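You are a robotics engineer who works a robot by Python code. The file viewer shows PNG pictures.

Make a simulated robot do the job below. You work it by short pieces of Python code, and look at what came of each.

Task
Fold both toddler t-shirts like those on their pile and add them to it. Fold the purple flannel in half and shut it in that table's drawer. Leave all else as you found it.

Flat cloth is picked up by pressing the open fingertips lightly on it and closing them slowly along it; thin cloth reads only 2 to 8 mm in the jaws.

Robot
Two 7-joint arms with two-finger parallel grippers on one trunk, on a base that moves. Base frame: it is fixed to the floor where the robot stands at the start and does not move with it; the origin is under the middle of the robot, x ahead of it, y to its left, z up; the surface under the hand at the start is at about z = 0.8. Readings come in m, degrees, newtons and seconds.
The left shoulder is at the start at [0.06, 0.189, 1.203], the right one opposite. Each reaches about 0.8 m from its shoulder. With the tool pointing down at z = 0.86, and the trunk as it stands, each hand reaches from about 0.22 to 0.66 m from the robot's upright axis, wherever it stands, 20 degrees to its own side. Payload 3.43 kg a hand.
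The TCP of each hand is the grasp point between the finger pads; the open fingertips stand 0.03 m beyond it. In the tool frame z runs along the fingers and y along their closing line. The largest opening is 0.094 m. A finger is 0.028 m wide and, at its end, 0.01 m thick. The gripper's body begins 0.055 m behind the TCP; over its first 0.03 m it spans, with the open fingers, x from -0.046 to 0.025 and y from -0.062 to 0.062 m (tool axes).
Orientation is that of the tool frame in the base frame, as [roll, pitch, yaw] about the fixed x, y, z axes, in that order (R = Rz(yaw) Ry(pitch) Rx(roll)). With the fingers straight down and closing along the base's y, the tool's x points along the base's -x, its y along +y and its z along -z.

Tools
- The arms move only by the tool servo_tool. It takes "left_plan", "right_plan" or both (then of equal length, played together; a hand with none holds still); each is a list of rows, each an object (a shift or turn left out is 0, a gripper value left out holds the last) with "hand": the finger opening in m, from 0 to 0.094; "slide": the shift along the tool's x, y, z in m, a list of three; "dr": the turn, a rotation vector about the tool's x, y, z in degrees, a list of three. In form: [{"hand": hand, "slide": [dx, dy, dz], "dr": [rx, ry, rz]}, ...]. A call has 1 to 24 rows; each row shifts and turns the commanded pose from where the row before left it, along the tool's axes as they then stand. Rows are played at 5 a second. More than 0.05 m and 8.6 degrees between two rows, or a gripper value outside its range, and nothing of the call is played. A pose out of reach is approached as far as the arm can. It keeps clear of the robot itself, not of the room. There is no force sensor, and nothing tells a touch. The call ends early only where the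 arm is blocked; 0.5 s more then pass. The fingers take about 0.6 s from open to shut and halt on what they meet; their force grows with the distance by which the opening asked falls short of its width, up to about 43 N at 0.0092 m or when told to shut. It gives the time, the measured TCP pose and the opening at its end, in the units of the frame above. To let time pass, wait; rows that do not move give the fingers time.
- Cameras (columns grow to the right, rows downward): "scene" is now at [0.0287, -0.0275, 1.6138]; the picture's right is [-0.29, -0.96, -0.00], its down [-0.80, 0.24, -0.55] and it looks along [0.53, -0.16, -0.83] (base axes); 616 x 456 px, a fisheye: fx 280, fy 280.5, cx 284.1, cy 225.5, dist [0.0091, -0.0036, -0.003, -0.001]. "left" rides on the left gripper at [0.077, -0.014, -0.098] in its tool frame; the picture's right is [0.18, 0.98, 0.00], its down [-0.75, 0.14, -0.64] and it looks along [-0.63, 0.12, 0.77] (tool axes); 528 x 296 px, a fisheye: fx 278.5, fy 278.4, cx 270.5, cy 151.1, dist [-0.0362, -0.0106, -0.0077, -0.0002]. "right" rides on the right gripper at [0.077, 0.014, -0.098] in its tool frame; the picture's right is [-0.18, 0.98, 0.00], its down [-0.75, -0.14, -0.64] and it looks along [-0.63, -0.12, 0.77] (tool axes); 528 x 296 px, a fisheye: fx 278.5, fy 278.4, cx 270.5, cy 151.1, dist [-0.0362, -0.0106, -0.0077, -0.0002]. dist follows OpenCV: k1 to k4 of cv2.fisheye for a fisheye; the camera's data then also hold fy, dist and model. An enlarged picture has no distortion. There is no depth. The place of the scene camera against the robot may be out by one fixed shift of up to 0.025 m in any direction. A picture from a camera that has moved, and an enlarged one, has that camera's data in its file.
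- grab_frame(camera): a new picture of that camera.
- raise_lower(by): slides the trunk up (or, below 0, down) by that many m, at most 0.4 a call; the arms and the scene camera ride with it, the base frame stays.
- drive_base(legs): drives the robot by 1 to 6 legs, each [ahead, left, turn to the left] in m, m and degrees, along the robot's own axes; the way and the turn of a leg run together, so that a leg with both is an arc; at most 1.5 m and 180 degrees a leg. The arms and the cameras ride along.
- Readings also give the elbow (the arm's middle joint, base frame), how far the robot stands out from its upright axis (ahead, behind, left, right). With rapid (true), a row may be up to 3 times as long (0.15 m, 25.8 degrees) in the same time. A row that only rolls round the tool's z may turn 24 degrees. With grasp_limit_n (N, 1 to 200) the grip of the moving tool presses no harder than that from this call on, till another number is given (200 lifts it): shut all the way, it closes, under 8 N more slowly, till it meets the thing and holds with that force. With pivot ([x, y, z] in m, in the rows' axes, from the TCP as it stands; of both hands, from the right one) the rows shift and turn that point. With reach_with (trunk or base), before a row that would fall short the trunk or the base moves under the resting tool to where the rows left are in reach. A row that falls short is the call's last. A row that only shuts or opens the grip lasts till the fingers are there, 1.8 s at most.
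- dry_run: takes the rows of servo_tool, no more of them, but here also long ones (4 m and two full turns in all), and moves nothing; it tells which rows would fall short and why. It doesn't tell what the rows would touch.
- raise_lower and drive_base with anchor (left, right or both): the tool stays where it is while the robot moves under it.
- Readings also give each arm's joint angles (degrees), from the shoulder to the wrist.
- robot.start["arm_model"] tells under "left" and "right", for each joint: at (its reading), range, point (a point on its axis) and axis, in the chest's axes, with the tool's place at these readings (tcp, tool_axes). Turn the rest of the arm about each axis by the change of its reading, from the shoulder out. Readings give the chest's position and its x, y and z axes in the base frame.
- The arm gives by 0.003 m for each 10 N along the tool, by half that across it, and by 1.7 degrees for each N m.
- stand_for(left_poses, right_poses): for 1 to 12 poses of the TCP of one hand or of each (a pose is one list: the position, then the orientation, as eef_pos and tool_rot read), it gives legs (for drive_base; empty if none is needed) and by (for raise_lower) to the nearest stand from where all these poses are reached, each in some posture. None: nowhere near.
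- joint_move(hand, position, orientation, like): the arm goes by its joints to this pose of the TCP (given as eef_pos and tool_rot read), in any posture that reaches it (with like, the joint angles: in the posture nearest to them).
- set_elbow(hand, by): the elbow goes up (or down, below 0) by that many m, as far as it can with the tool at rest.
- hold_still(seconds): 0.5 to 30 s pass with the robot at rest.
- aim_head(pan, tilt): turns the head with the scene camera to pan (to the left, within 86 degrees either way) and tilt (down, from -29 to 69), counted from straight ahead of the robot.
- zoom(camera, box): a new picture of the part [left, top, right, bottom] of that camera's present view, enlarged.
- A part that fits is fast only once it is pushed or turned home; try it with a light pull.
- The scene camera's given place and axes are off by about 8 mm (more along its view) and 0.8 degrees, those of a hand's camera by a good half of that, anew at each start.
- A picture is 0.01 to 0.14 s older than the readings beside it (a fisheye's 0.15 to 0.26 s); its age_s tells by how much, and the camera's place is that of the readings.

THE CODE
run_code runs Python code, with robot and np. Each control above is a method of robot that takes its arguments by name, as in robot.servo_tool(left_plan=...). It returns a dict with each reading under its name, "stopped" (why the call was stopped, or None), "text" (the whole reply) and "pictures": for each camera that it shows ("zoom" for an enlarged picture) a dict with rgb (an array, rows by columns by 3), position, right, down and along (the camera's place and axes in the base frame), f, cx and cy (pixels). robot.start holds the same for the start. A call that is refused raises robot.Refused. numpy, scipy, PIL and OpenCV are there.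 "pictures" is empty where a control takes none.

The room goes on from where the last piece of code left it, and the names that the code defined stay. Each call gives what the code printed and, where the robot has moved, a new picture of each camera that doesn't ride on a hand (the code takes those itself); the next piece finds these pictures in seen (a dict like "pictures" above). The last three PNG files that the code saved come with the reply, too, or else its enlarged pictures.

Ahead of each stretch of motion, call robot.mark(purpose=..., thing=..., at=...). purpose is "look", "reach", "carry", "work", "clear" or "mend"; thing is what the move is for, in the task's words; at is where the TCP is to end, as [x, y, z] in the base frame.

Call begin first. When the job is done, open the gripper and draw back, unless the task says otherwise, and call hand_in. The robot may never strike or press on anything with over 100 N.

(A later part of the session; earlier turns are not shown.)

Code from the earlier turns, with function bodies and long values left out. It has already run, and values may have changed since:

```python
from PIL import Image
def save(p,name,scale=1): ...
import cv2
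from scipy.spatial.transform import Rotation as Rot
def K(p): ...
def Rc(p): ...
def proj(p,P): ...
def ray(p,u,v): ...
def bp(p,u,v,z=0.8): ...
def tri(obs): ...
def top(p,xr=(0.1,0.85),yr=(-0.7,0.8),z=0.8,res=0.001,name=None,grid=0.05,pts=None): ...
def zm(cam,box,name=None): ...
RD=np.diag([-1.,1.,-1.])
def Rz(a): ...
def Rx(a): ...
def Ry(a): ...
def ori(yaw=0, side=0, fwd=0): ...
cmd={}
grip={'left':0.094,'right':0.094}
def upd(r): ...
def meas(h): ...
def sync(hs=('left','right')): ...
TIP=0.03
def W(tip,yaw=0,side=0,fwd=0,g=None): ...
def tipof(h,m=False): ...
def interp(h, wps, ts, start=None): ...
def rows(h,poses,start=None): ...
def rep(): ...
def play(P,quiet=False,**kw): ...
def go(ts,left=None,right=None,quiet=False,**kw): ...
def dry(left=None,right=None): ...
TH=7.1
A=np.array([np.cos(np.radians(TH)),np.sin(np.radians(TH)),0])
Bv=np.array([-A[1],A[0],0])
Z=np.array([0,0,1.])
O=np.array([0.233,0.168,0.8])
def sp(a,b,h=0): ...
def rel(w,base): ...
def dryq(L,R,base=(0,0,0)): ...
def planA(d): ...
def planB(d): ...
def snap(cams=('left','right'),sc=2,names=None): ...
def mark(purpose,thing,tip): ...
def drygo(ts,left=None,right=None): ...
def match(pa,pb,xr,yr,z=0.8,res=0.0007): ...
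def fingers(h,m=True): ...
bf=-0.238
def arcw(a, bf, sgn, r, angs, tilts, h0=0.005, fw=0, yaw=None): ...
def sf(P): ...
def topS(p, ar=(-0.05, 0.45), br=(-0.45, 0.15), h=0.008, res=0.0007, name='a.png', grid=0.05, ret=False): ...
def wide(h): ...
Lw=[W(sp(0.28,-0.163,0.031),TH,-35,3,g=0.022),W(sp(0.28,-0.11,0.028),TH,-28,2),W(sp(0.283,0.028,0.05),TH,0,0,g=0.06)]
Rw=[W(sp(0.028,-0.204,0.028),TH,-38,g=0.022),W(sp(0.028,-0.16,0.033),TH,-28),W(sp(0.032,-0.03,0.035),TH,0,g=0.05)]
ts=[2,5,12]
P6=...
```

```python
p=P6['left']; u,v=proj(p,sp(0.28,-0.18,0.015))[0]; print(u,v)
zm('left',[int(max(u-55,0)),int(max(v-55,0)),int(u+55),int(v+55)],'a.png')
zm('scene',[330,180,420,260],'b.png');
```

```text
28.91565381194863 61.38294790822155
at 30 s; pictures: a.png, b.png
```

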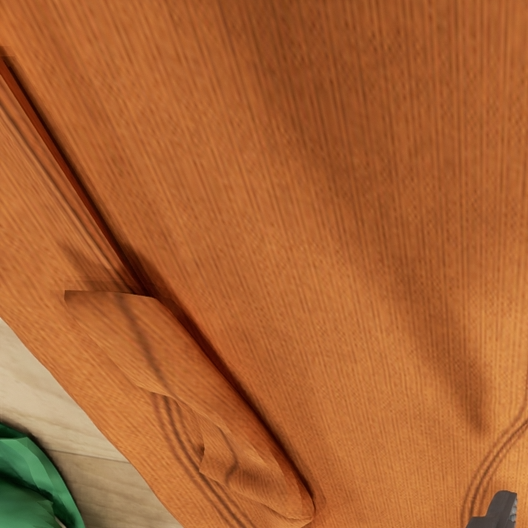

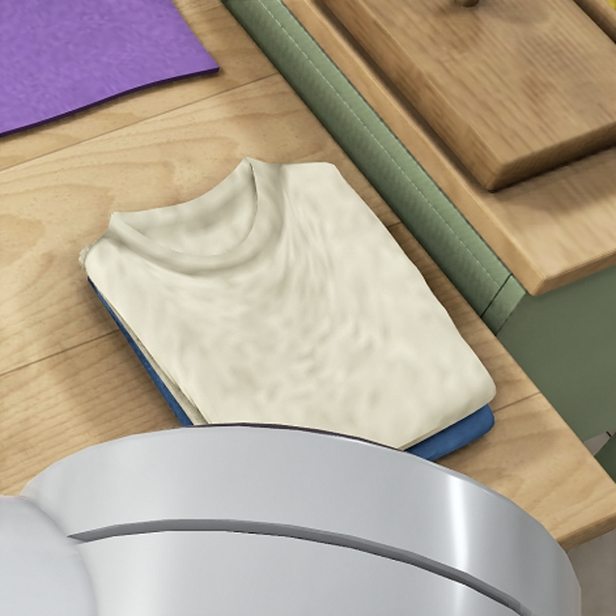

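```python
Rw=[W(sp(0.14,-0.13,0.06),TH,g=0.05),W(sp(0.25,-0.195,0.05),TH,g=0.045)]
if drygo([5,10],None,Rw):
    mark('mend','orange toddler t-shirt',sp(0.25,-0.195,0.015))
    r=go([5,10],None,Rw); P7=snap(('right',))
    zA=zm('right',[190,20,340,170],'a.png'); zB=zm('left',[0,6,84,116],'b.png')
```

```text
every row is in reach
left tip [0.5099 0.2306 0.8496] err mm [-0.4 -0.1 -0.4] rot err [-0.1  0.2  0. ] w 0.0597 q [5.4, 59.2, 8.4, 85.5, 0.1, 26.9, 1.7]
right tip [0.5048 0.0047 0.8509] err mm [-0.5 -0.6  0.9] rot err [-0.2 -0.2  0.1] w 0.0446 q [-23.5, 49.0, 42.4, 47.4, -0.2, 41.0, 16.4]
at 33 s; pictures: scene, right.png, a.png, b.png
```

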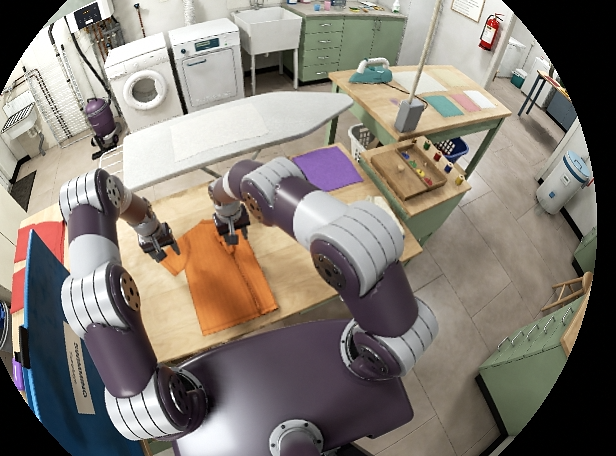

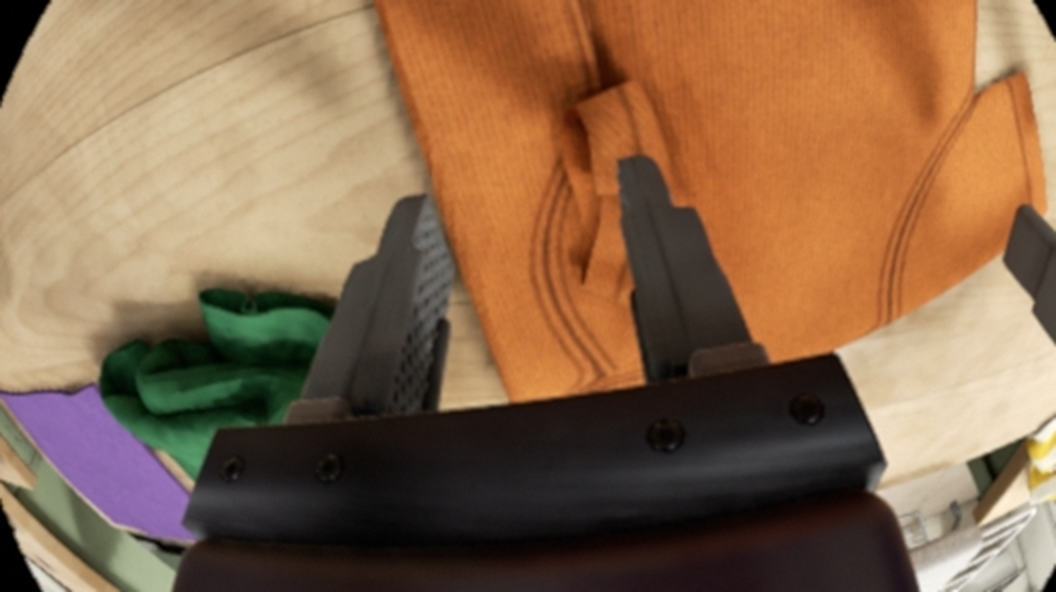

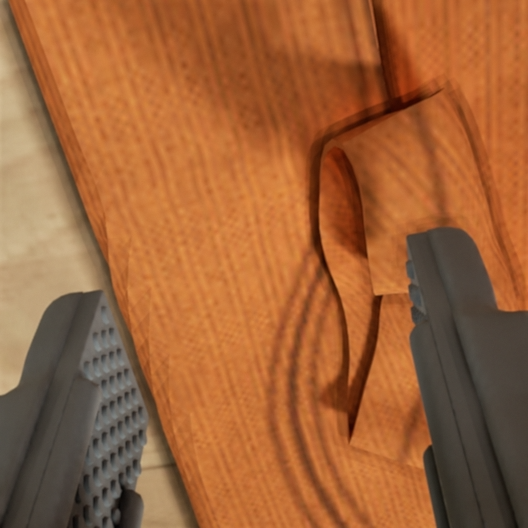

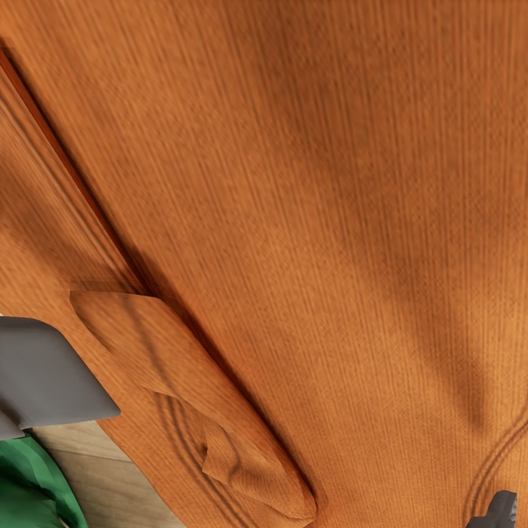

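```python
for a,b in [((333,148),(72,291)),((350,441),(203,472)),((372,294),(143,386)),((445,90),(140,295))]:
    X,e=tri([(zA,*a),(zB,*b)]); print(sf(X),np.round(e,4))
topS(wide('right'),name='a.png',h=0.016,ar=(0.1,0.42),br=(-0.3,0.1),res=0.0005)
```

```text
[ 0.2272 -0.1817  0.029 ] [0.0014 0.0014]
[ 0.3018 -0.1883  0.0208] [0.0009 0.0009]
[ 0.2573 -0.1785  0.0296] [0.0006 0.0006]
[ 0.2234 -0.1614  0.024 ] [0.0007 0.0007]
at 33 s; pictures: a.png
```

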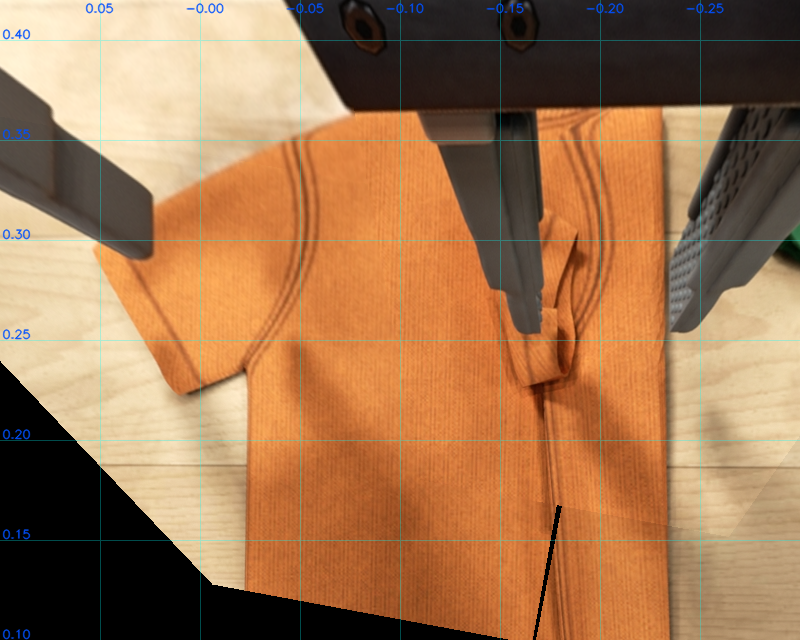

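```python
Rw=[W(sp(0.268,-0.222,0.03),TH,g=0.012),W(sp(0.27,-0.215,0.0145),TH,g=0.006),W(sp(0.27,-0.125,0.0135),TH),W(sp(0.235,-0.112,0.04),TH,g=0.02)]
ts=[3,6,12,15]
if drygo(ts,None,Rw):
    r=go(ts,None,Rw); P8=snap(('right',))
    topS(wide('right'),name='a.png',h=0.012,ar=(0.1,0.42),br=(-0.3,0.1),res=0.0005); topS(wide('left'),name='b.png',h=0.012,ar=(0.1,0.42),br=(-0.3,0.1),res=0.0005)
```

```text
every row is in reach
left tip [0.5102 0.2308 0.8494] err mm [-0.1  0.1 -0.6] rot err [-0.1  0.2  0. ] w 0.0597 q [5.3, 59.3, 8.3, 85.4, 0.1, 27.0, 1.7]
right tip [0.4803 0.0855 0.8411] err mm [ 0.1 -0.3  1.1] rot err [-0.3 -0.3  0.1] w 0.0207 q [-33.3, 55.4, 37.7, 43.5, -0.5, 43.2, 26.4]
at 36 s; pictures: scene, right.png, a.png, b.png
```

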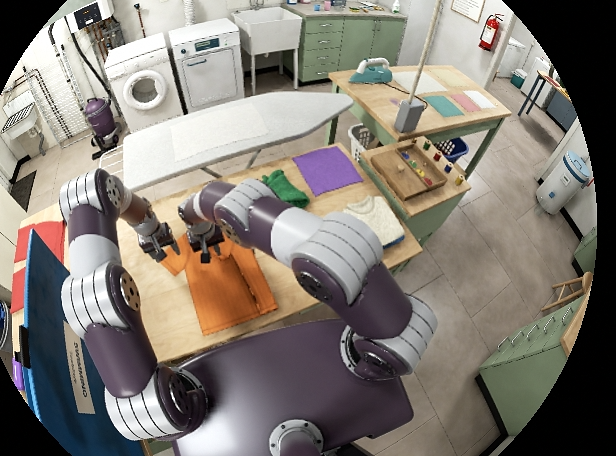

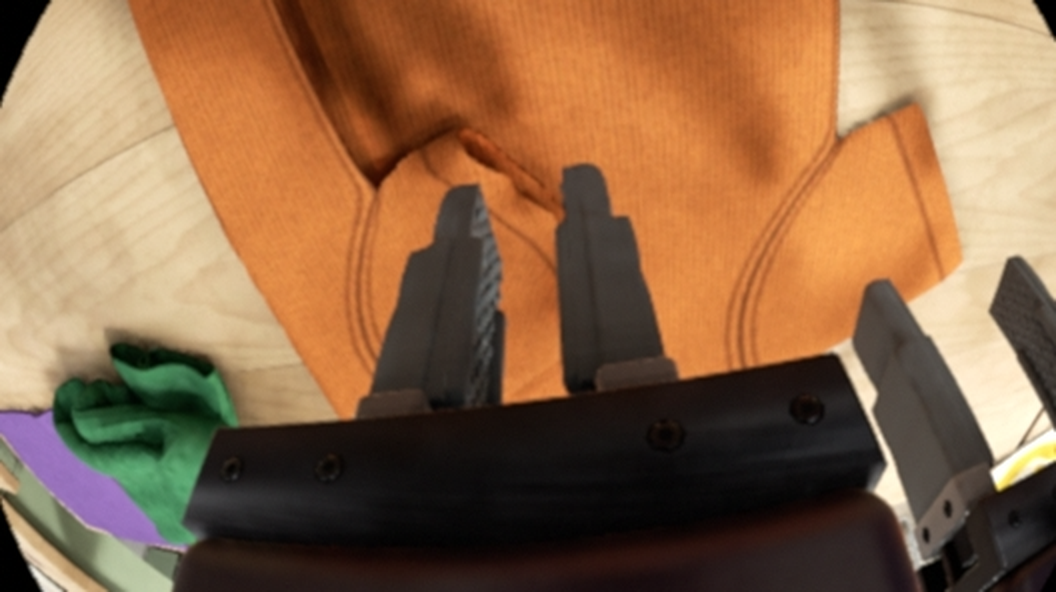

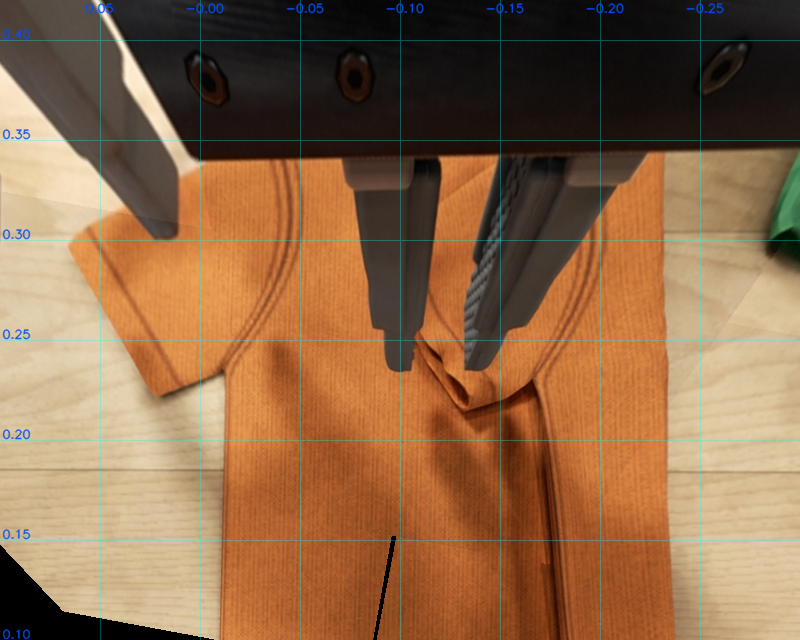

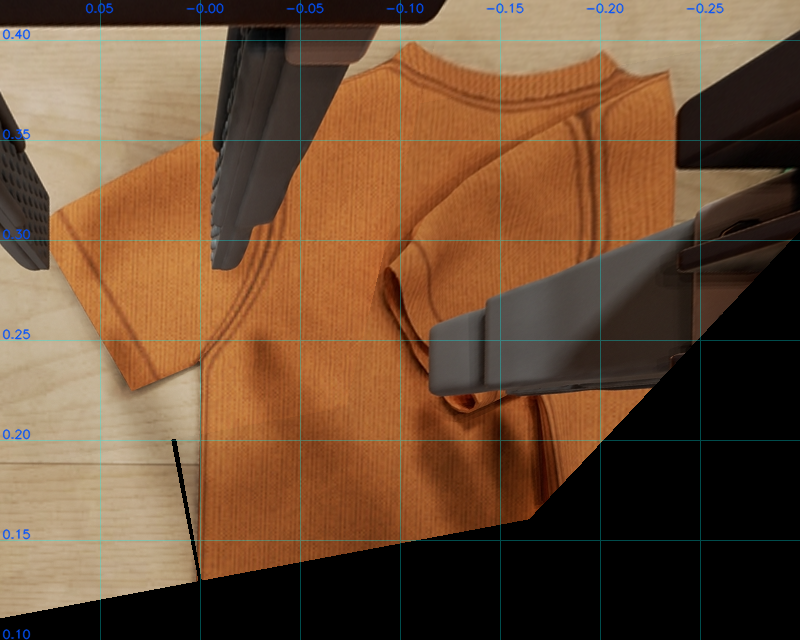

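```python
def nrm(yaw): return Rz(yaw)@np.array([0,1.,0])
def edge_pinch(edge,yaw,out,depth=0.033,gap=0.013):
    # edge: point on the cloth edge; out=+1 if the outside is on the yawed frame's left. returns open centre, shut centre, opening
    n=out*nrm(yaw); inner=np.array(edge)-depth*n; w=depth+gap
    return inner+n*w/2, inner+n*0.002, w
cL,sL,wL=edge_pinch(sp(0.275,0.059),TH+29,1); cR,sR,wR=edge_pinch(sp(0.032,-0.002),TH,1)
print(sf(cL),sf(sL),sf(cR),sf(sR))
Lw=[W(cL+0.04*Z,TH+20,g=0.05),W(cL+0.022*Z,TH+29,g=wL),W(cL+0.0005*Z,TH+29)]
Rw=[W(sp(0.09,-0.045,0.045),TH,g=0.04),W(cR+0.02*Z,TH,g=wR),W(cR-0.0008*Z,TH)]
ts=[6,10,13]
# fold test
def foldL(bf,r,a,tl,fw): return [W(sp(a,bf+r*np.cos(np.radians(t)),0.005+r*np.sin(np.radians(t))),TH+y,s,f) for t,y,s,f in zip([25,55,90,125,165],[27,18,0,-15,-22],tl,fw)]
L2=foldL(-0.072,0.098,0.29,[0,0,5,12,22],[0,5,10,12,12]); R2=arcw(0.032,-0.075,-1,0.04,[25,50,85,115,145],[0,5,15,28,42])
print(dryq(Lw+L2,Rw+R2))
if drygo(ts,Lw,Rw):
    mark('reach','orange toddler t-shirt',cL)
    r=go(ts,Lw,Rw); P9=snap()
```

```text
[0.2798 0.0503 0.    ] [0.29   0.0319 0.    ] [ 0.032 -0.012  0.   ] [ 0.032 -0.033  0.   ]
every row is in reach
every row is in reach
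left tip [0.5035 0.2515 0.8027] err mm [-1.  -0.9  2.2] rot err [-0.1  0.  -0.2] w 0.0456 q [8.1, 66.1, 9.9, 80.4, 0.2, 23.6, 27.7]
right tip [0.2661 0.1587 0.8013] err mm [-0.2 -1.1  2.1] rot err [-0.4 -0.1 -0. ] w 0.0456 q [-59.6, 42.3, 53.3, 60.0, -0.9, 24.4, 53.3]
at 39 s; pictures: scene, left.png, right.png
```

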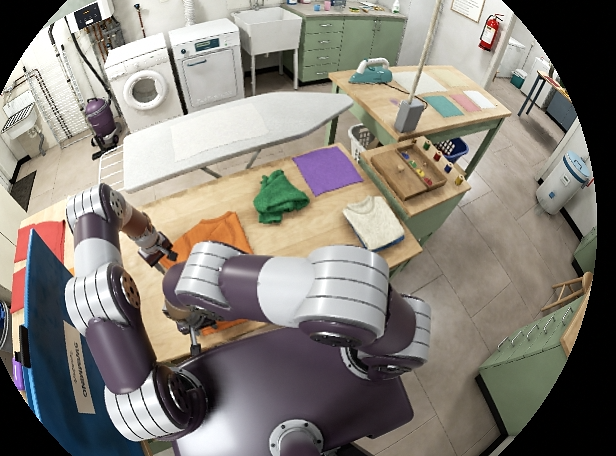

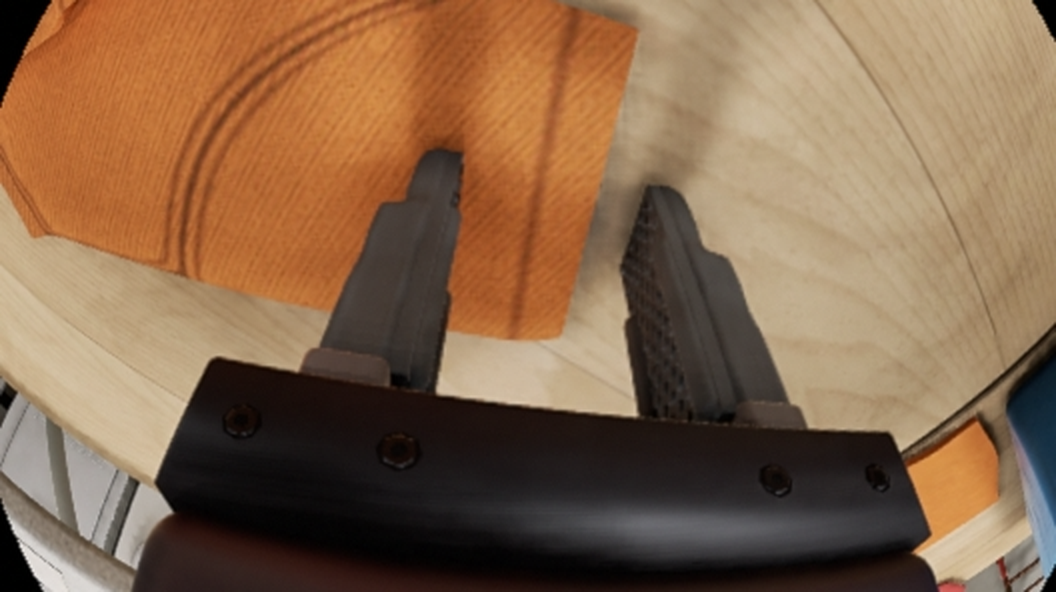

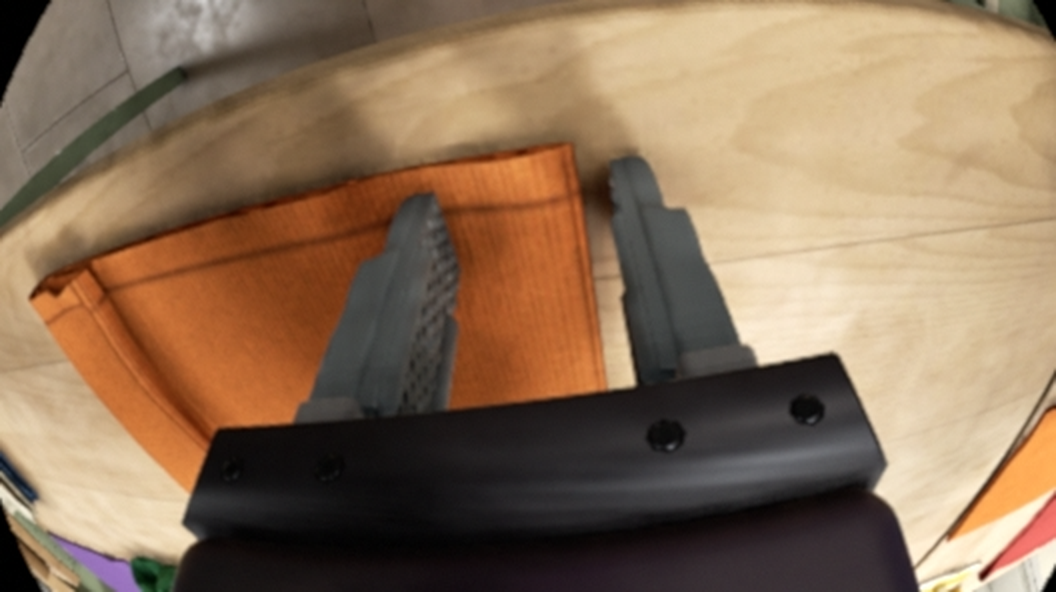

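```python
def lin(h,tip,g,n,R=None,hold=1):
    p0,R0_=cmd[h]; t0=tipof(h); R=R0_ if R is None else R; out=[]
    for i in range(1,n+1):
        s=i/n; Q=R0_@Rot.from_rotvec(s*Rot.from_matrix(R0_.T@R).as_rotvec()).as_matrix()
        out.append((t0+(np.array(tip)-t0)*s-TIP*Q[:,2],Q,float(grip[h]+(g-grip[h])*s)))
    return out+[out[-1]]*hold
r=play({'left':lin('left',sL+0.0005*Z,0,7),'right':lin('right',sR-0.0008*Z,0,7)}); P10=snap()
```

```text
left tip [0.516  0.2367 0.8027] err mm [-1.   1.3  2.2] rot err [-0.2 -0.3 -0. ] w 0.0041 q [5.9, 67.4, 9.0, 78.1, 0.3, 25.3, 29.9]
right tip [0.2686 0.1408 0.802 ] err mm [-0.4  1.5  2.8] rot err [ 0.2 -0.4 -0.2] w 0.0033 q [-57.7, 39.3, 55.9, 63.3, -0.5, 21.2, 51.4]
at 41 s; pictures: scene, left.png, right.png
```

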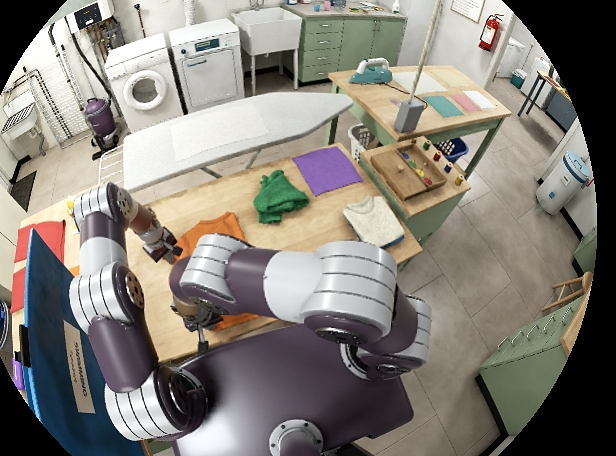

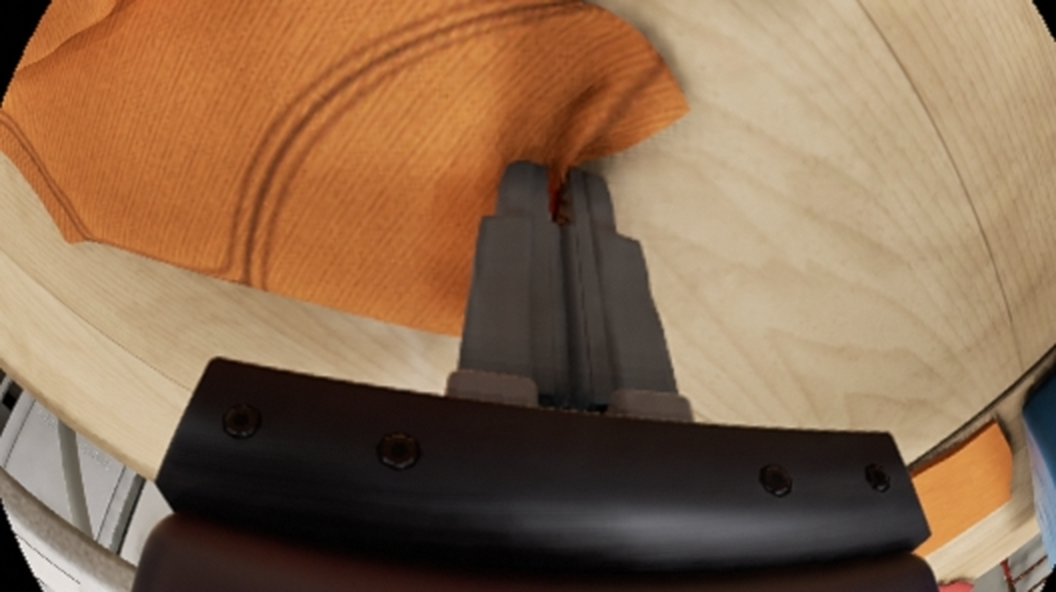

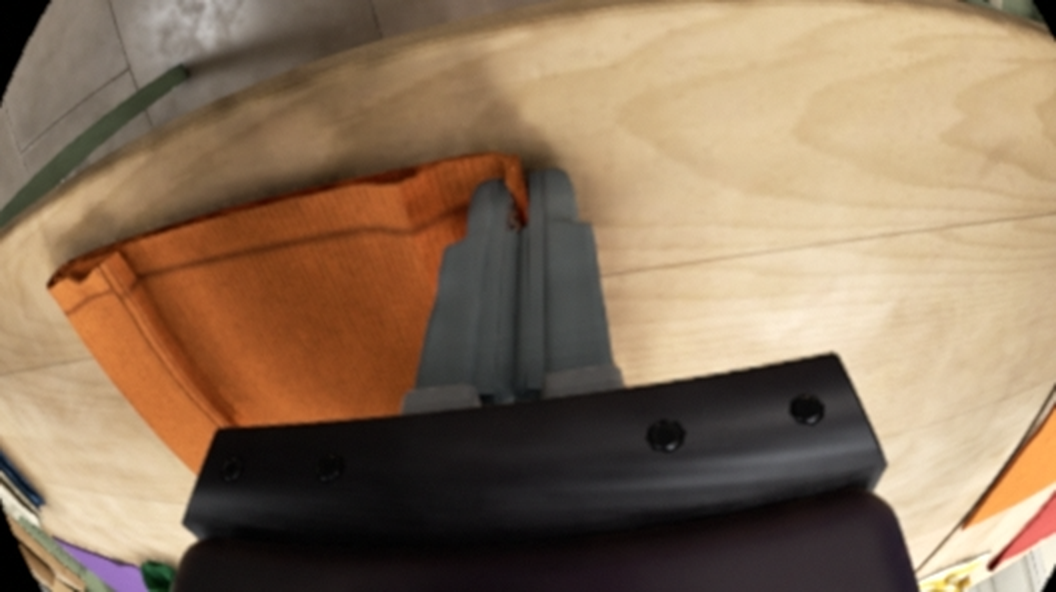

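```python
ts=[2,5,8,11,15]
if drygo(ts,L2,R2):
    mark('work','orange toddler t-shirt',L2[-1][0])
    r=go(ts,L2,R2); P11=snap(('left',))
    topS(wide('left'),name='a.png',h=0.01,ar=(-0.03,0.42),br=(-0.35,0.05),res=0.0006); topS(wide('right'),name='b.png',h=0.008,ar=(-0.03,0.42),br=(-0.35,0.05),res=0.0006)
```

```text
every row is in reach
left tip [0.5402 0.0393 0.8305] err mm [-1.3  0.9  0.1] rot err [-0.  -0.2 -0.1] w 0.0037 q [-28.3, 68.0, 5.6, 79.1, -53.1, 30.6, 58.0]
right tip [0.2781 0.0647 0.8297] err mm [-0.1 -0.3  1.8] rot err [ 0.  -0.1 -0.1] w 0.0035 q [-22.6, 14.4, 94.5, 62.2, 95.8, 40.3, -77.0]
at 46 s; pictures: scene, left.png, a.png, b.png
```

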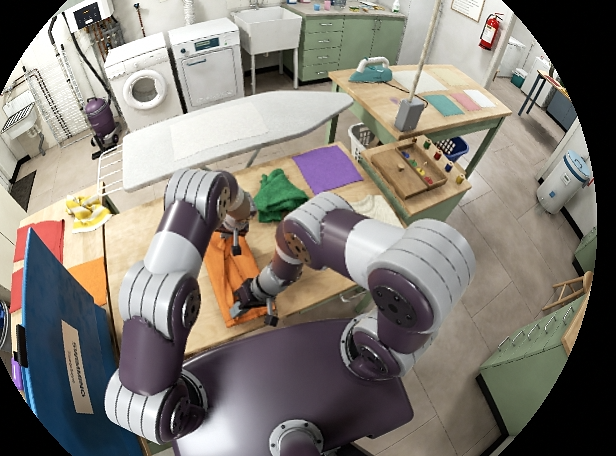

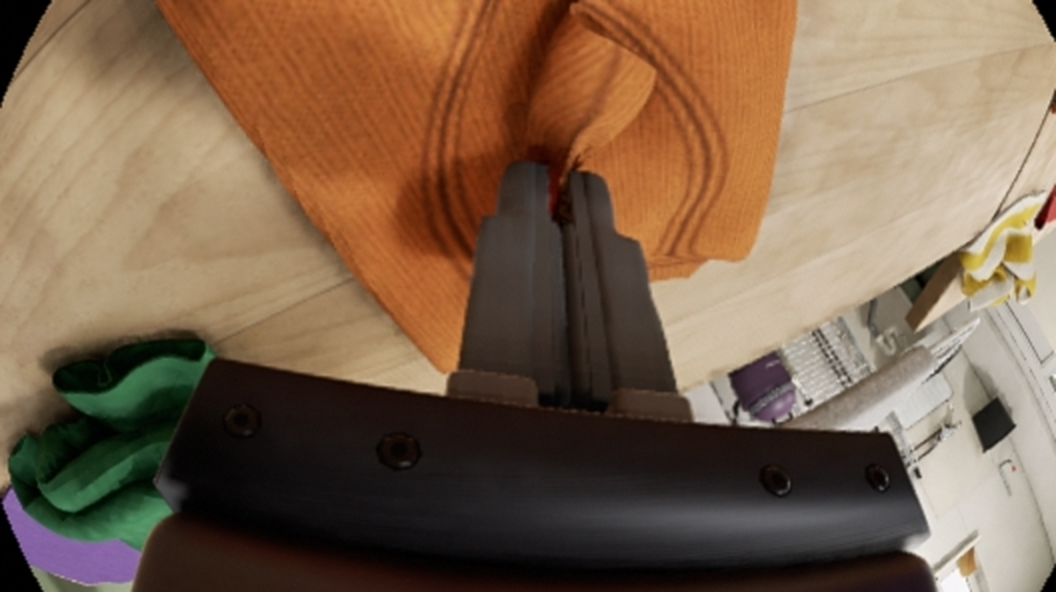

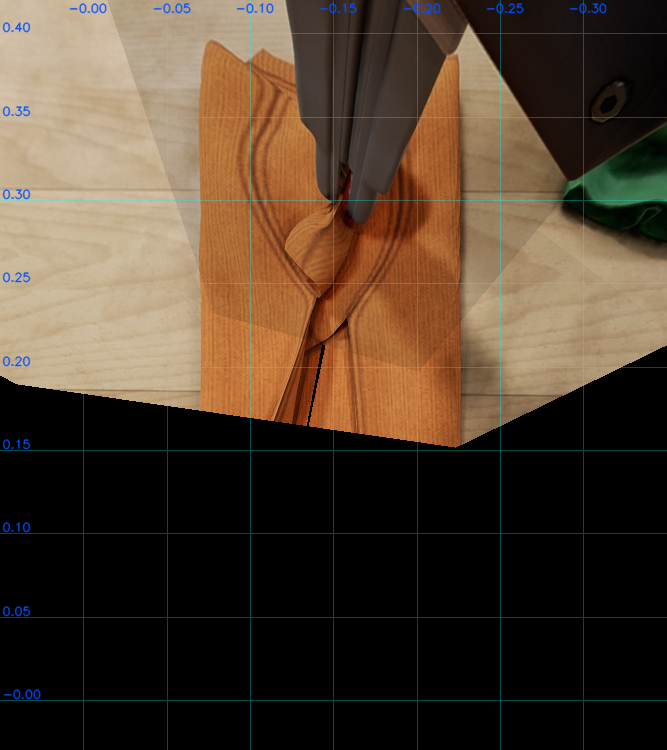

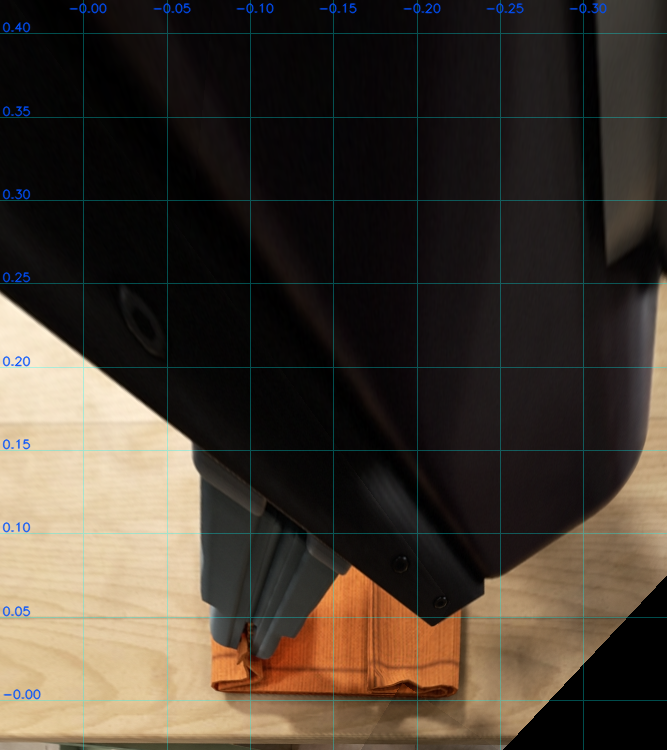

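```python
def V(tip,spin=0,side=0,fwd=0,g=None,th=None):
    return (np.array(tip,float),Rz(TH if th is None else th)@Rx(side)@Ry(-fwd)@Rz(spin)@RD,g)
relL=[W(sp(0.288,-0.17,0.028),TH-20,18,11,g=0.02),W(sp(0.276,-0.235,0.021),TH-15,6,8,g=0.014)]
relR=[W(sp(0.032,-0.10,0.028),TH,42,g=0.022),W(sp(0.032,-0.15,0.034),TH+8,32)]
for t in (0,6,10,15):
    Lw=relL+[V(sp(0.2,-0.16,0.07),-45,-t/2),V(sp(0.03,-0.095,0.04),-90,-t),V(sp(0.03,-0.095,0.0),-90,-t),V(sp(0.19,-0.095,0.16),-90,-t),V(sp(0.345,-0.095,0.03),-90,-t),V(sp(0.39,-0.095,0.03),-90,-t,12)]
    Rw=relR+[V(sp(0.03,-0.21,0.06),45,t+10),V(sp(0.03,-0.207,0.04),90,t),V(sp(0.03,-0.207,0.0),90,t),V(sp(0.19,-0.207,0.16),90,t),V(sp(0.345,-0.207,0.03),90,t),V(sp(0.39,-0.207,0.03),90,t,12)]
    print(t,dryq(Lw,Rw))
```

```text
0 right hand would fall short: row 7 (row 7: joint 6 at its end (1 is at the shoulder) short by 0.013 m and 0.0 degrees
6 right hand would fall short: row 7 (row 7: joint 6 at its end (1 is at the shoulder) short by 0.005 m and 0.0 degrees
10 every row is in reach
15 every row is in reach
at 46 s; pictures: scene
```

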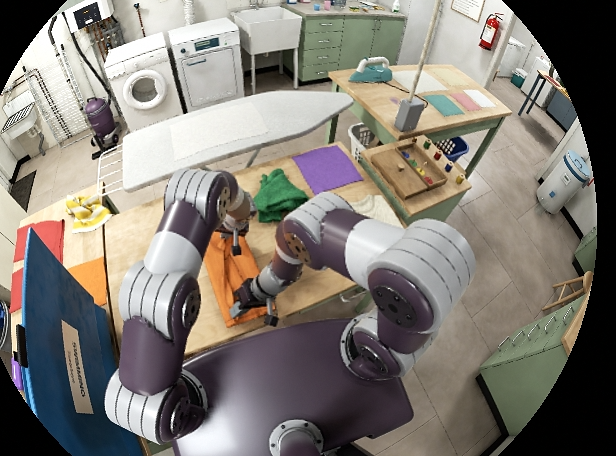

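```python
for t in (0,3,6,8):
    Lw=relL+[V(sp(0.2,-0.16,0.07),-45,-t/2),V(sp(0.03,-0.095,0.04),-90,-t),V(sp(0.03,-0.095,0.0),-90,-t)]
    Rw=relR+[V(sp(0.03,-0.21,0.06),45,t+10),V(sp(0.03,-0.207,0.04),90,t),V(sp(0.03,-0.207,0.0),90,t)]
    print(t,dryq(Lw,Rw))
t=9
Lw=relL+[V(sp(0.24,-0.225,0.055),-28,2,4,g=0.025),V(sp(0.12,-0.10,0.07),-65,-6,g=0.04),V(sp(0.025,-0.093,0.045),-90,-t,g=0.048)]
Rw=relR+[V(sp(0.032,-0.19,0.05),25,24,g=0.03),V(sp(0.03,-0.215,0.055),62,16,g=0.04),V(sp(0.025,-0.209,0.045),90,t,g=0.048)]
ts=[2,7,10,17,22]
if drygo(ts,Lw,Rw):
    mark('reach','orange toddler t-shirt',sp(0.025,-0.093,0))
    r=go(ts,Lw,Rw); P12=snap(sc=0)
    topS(wide('left'),name='a.png',h=0.008,ar=(-0.05,0.42),br=(-0.35,0.05),res=0.0006); topS(wide('right'),name='b.png',h=0.008,ar=(-0.05,0.42),br=(-0.35,0.05),res=0.0006)
    zm('scene',[190,195,290,335],'c.png')
```

```text
0 every row is in reach
3 every row is in reach
6 every row is in reach
8 every row is in reach
every row is in reach
left tip [0.2682 0.0793 0.8446] err mm [-1.   0.4 -0.4] rot err [ 0.1  0.1 -0.1] w 0.0478 q [-19.9, -7.5, 92.2, 86.6, 59.2, 9.1, -121.7]
right tip [ 0.2825 -0.0357  0.8469] err mm [-1.   0.6  1.9] rot err [0.1 0.2 0. ] w 0.0482 q [-27.1, 2.2, 83.9, 82.3, 45.7, 12.0, -114.7]
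at 51 s; pictures: scene, a.png, b.png, c.png
```

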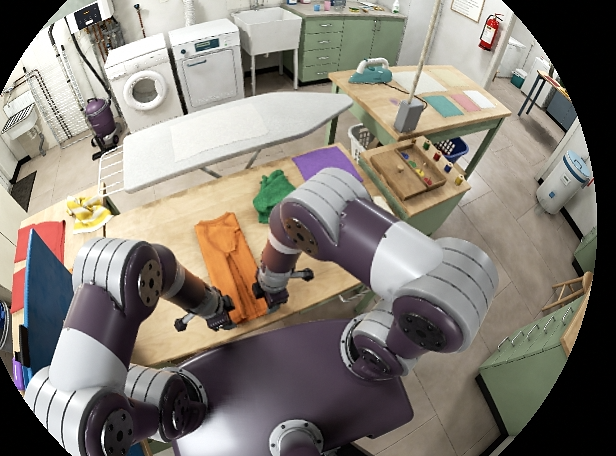

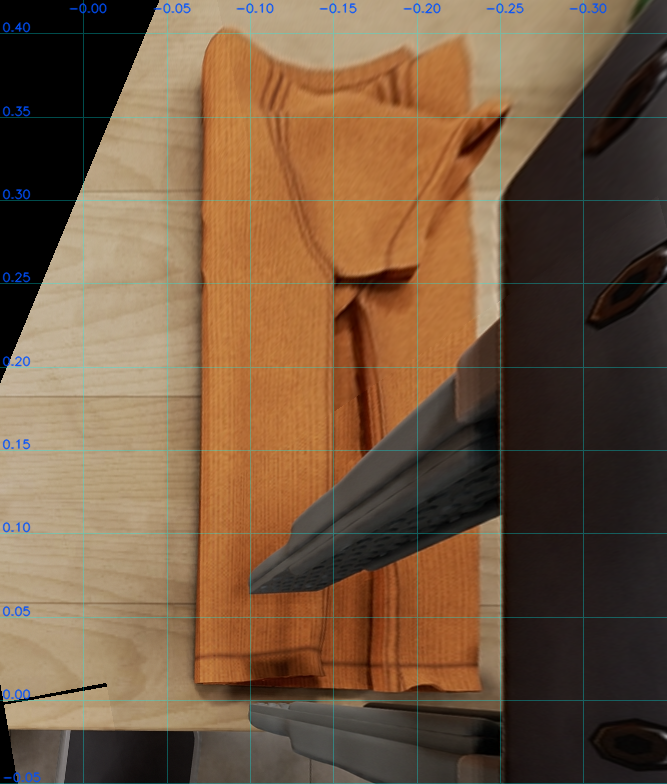

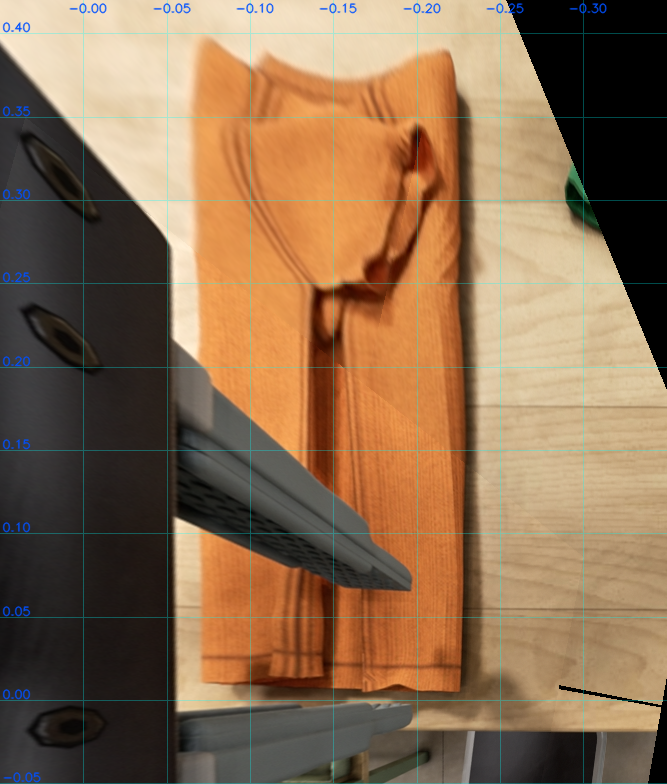

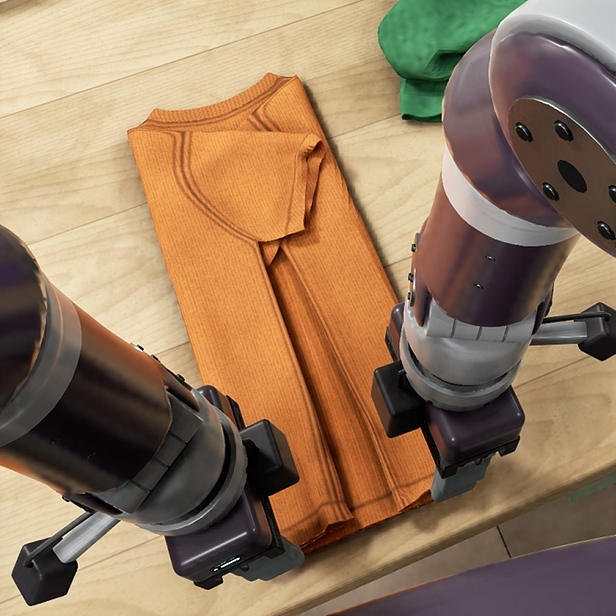

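```python
aE=0.007
Lw=[V(sp(aE+0.011,-0.093,0.02),-90,-4,4,g=0.048),V(sp(aE+0.011,-0.093,0.001),-90,-3,5)]
Rw=[V(sp(aE+0.011,-0.206,0.02),90,4,4,g=0.048),V(sp(aE+0.011,-0.206,-0.0002),90,3,5)]
if drygo([3,6],Lw,Rw):
    r=go([3,6],Lw,Rw); Pa=snap(sc=0)
    r=play({'left':lin('left',sp(aE+0.021,-0.093,0.002),0,7),'right':lin('right',sp(aE+0.021,-0.206,0.001),0,7)}); P13=snap(sc=0)
    Image.fromarray(np.vstack([np.hstack([Pa['left']['rgb'],Pa['right']['rgb']]),np.hstack([P13['left']['rgb'],P13['right']['rgb']])])).save('a.png')
    zm('left',[200,20,360,180],'b.png'); zm('right',[190,20,350,180],'c.png')
```

```text
left hand would fall short: row 4 (row 4: joint 3 at its end (1 is at the shoulder); short by 0.007 m and 0.0 degrees; another posture of the arm reaches the last pose; with reach_with the robot looks for a place from which the rows are in reach)
at 51 s; pictures: scene
```

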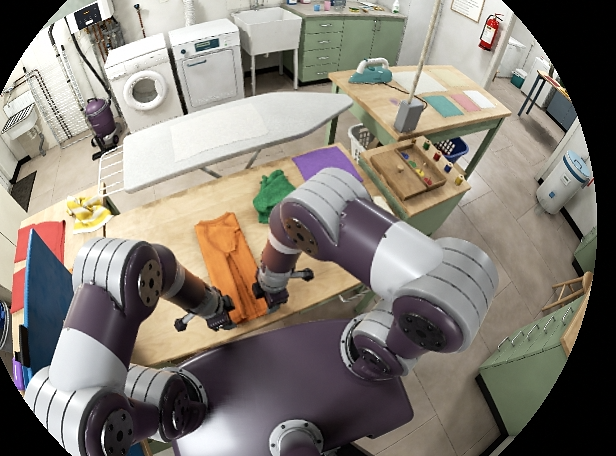

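```python
for s,f in [(3,3),(3,0),(6,5),(6,3),(8,5),(0,3),(0,5),(5,2)]:
    Lw=[V(sp(aE+0.011,-0.093,0.02),-90,-(s+9)/2,f/2,g=0.048),V(sp(aE+0.011,-0.093,0.001),-90,-s,f)]
    Rw=[V(sp(aE+0.011,-0.206,0.02),90,5,3,g=0.048),V(sp(aE+0.011,-0.206,-0.0002),90,3,5)]
    print(s,f,end=' '); drygo([4,8],Lw,Rw)
```

```text
3 3 every row is in reach
3 0 every row is in reach
6 5 left hand would fall short: row 6, 8 (row 6: joint 3, 7 at its end (1 is at the shoulder); short by 0.006 m and 1.0 degrees; another posture of the arm reaches the last pose; with reach_with the robot looks for a place from which the rows are in reach)
6 3 every row is in reach
8 5 left hand would fall short: row 6, 8 (row 6: joint 3, 7 at its end (1 is at the shoulder); short by 0.008 m and 1.0 degrees; another posture of the arm reaches the last pose; with reach_with the robot looks for a place from which the rows are in reach)
0 3 every row is in reach
0 5 every row is in reach
5 2 every row is in reach
at 51 s; pictures: scene
```

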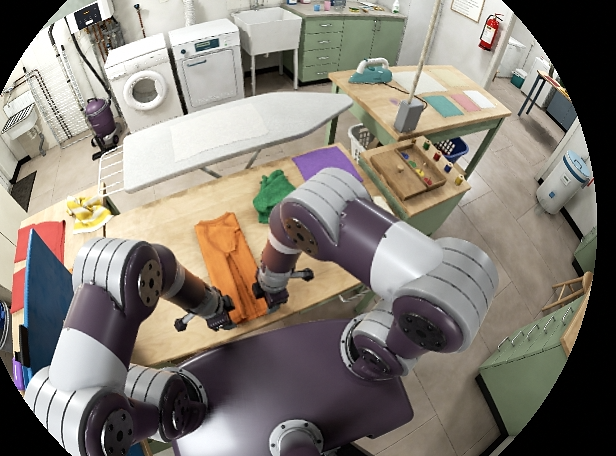

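```python
Lw=[V(sp(aE+0.011,-0.093,0.02),-90,-5,1.5,g=0.048),V(sp(aE+0.011,-0.093,0.001),-90,-2,3)]
Rw=[V(sp(aE+0.011,-0.206,0.02),90,5,3,g=0.048),V(sp(aE+0.011,-0.206,-0.0002),90,3,4)]
if drygo([3,7],Lw,Rw):
    r=go([3,7],Lw,Rw); Pa=snap(sc=0)
    r=play({'left':lin('left',sp(aE+0.021,-0.093,0.002),0,7),'right':lin('right',sp(aE+0.021,-0.206,0.001),0,7)}); P13=snap(sc=0)
    Image.fromarray(np.vstack([np.hstack([Pa['left']['rgb'],Pa['right']['rgb']]),np.hstack([P13['left']['rgb'],P13['right']['rgb']])])).save('a.png')
    zm('left',[200,20,360,180],'b.png'); zm('right',[190,20,350,180],'c.png')
```

```text
every row is in reach
left tip [0.2619 0.0781 0.8029] err mm [-0.6  0.1  1.9] rot err [ 0.  -0.2 -0.1] w 0.0478 q [-28.8, 3.2, 94.7, 78.4, 62.2, -0.3, -116.3]
right tip [ 0.2761 -0.0336  0.8024] err mm [-0.1  0.7  2.6] rot err [-0.2  0.1  0.1] w 0.0482 q [-35.1, 11.9, 85.5, 77.2, 47.9, 0.9, -109.8]
left tip [0.2693 0.0791 0.8052] err mm [-2.9 -0.2  3.2] rot err [0.3 0.1 0.1] w 0.0039 q [-27.7, 7.2, 89.6, 80.0, 61.4, -0.3, -116.4]
right tip [ 0.2842 -0.0329  0.8033] err mm [-2.3  0.1  2.3] rot err [ 0.  -0.4  0.1] w 0.0079 q [-34.2, 13.3, 83.5, 77.2, 47.0, 0.9, -109.9]
at 55 s; pictures: scene, a.png, b.png, c.png
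```

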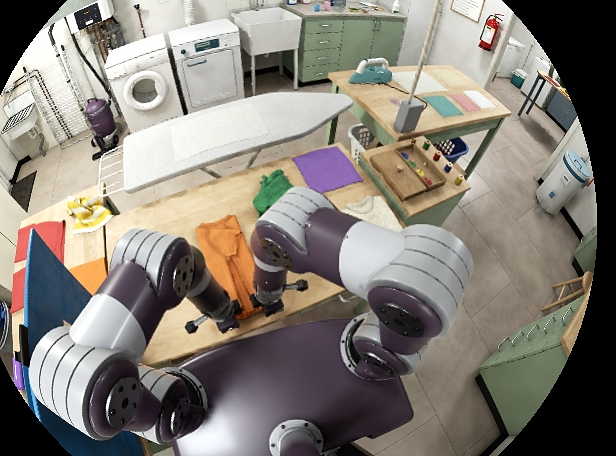

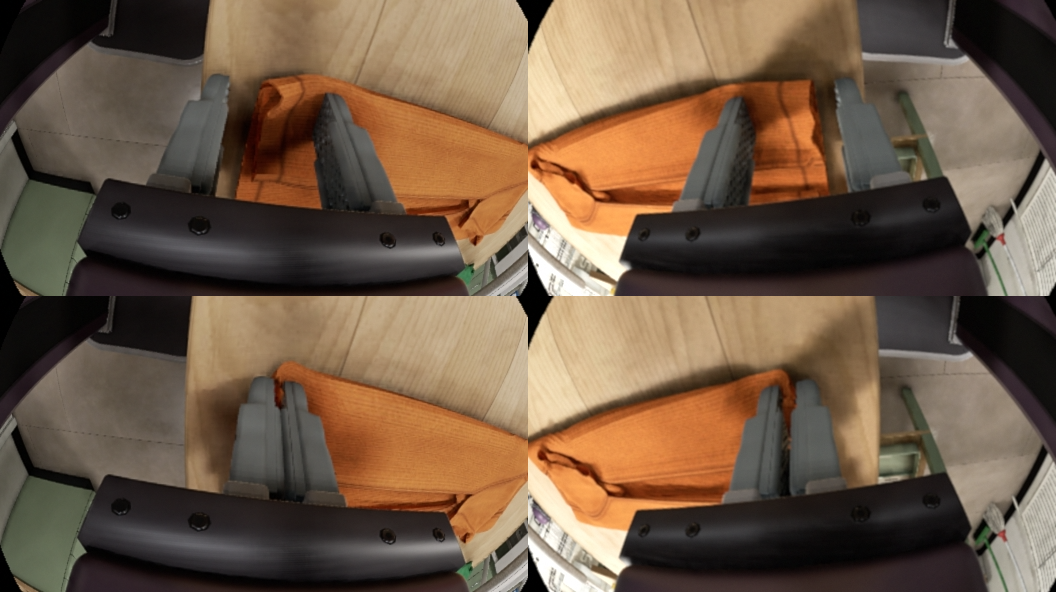

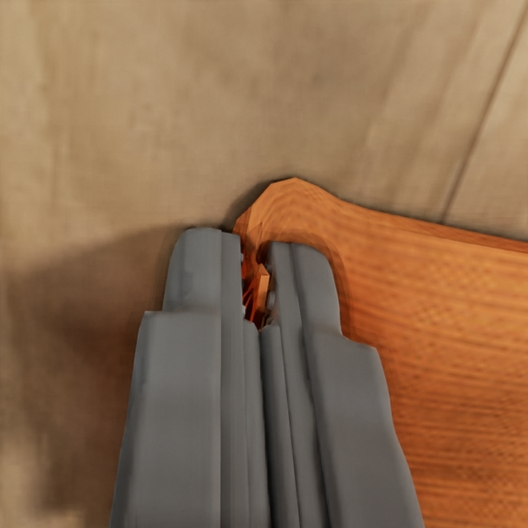

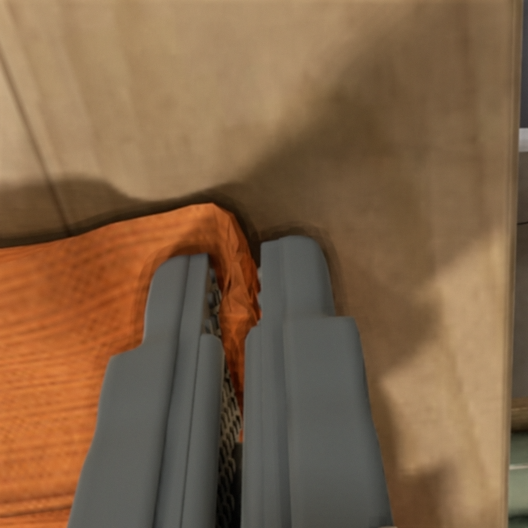

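```python
topS(wide('right'),name='a.png',h=0.01,ar=(-0.05,0.42),br=(-0.35,0.05),res=0.0006)
pts=[(0.04,0.035,3,2),(0.095,0.095,5,0),(0.18,0.125,8,0),(0.27,0.095,10,0),(0.33,0.045,10,0)]
Lw=[V(sp(a,-0.093,h),-90,-s,f) for a,h,s,f in pts]; Rw=[V(sp(a,-0.206,h),90,s,f+ (2 if a>0.25 else 0)) for a,h,s,f in pts]
ts=[3,7,11,15,19]
if drygo(ts,Lw,Rw):
    mark('work','orange toddler t-shirt',Lw[-1][0])
    r=go(ts,Lw,Rw); P14=snap(sc=0)
    Image.fromarray(np.hstack([P14['left']['rgb'],P14['right']['rgb']])).save('b.png')
    a=topS(wide('left'),h=0.012,ar=(0.1,0.45),br=(-0.3,0.0),res=0.0006,name='l.png'); topS(wide('right'),h=0.012,ar=(0.1,0.45),br=(-0.3,0.0),res=0.0006,name='r.png')
    Image.fromarray(np.hstack([np.array(Image.open('l.png')),np.array(Image.open('r.png'))])).save('c.png')
    Image.open('a.png').save('a.png'); Image.open('b.png').save('b.png'); Image.open('c.png').save('c.png')
```

```text
every row is in reach
left tip [0.5713 0.1179 0.8446] err mm [-0.6  1.4 -0.4] rot err [-0.   0.  -0.1] w 0.0038 q [-3.5, 69.4, 4.2, 68.4, 16.4, 37.3, -92.5]
right tip [0.5847 0.0053 0.848 ] err mm [-1.1  1.   3. ] rot err [-0.1  0.1  0.1] w 0.0073 q [-16.3, 75.8, 4.4, 51.6, 13.4, 45.5, -89.9]
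at 60 s; pictures: scene, a.png, b.png, c.png
```

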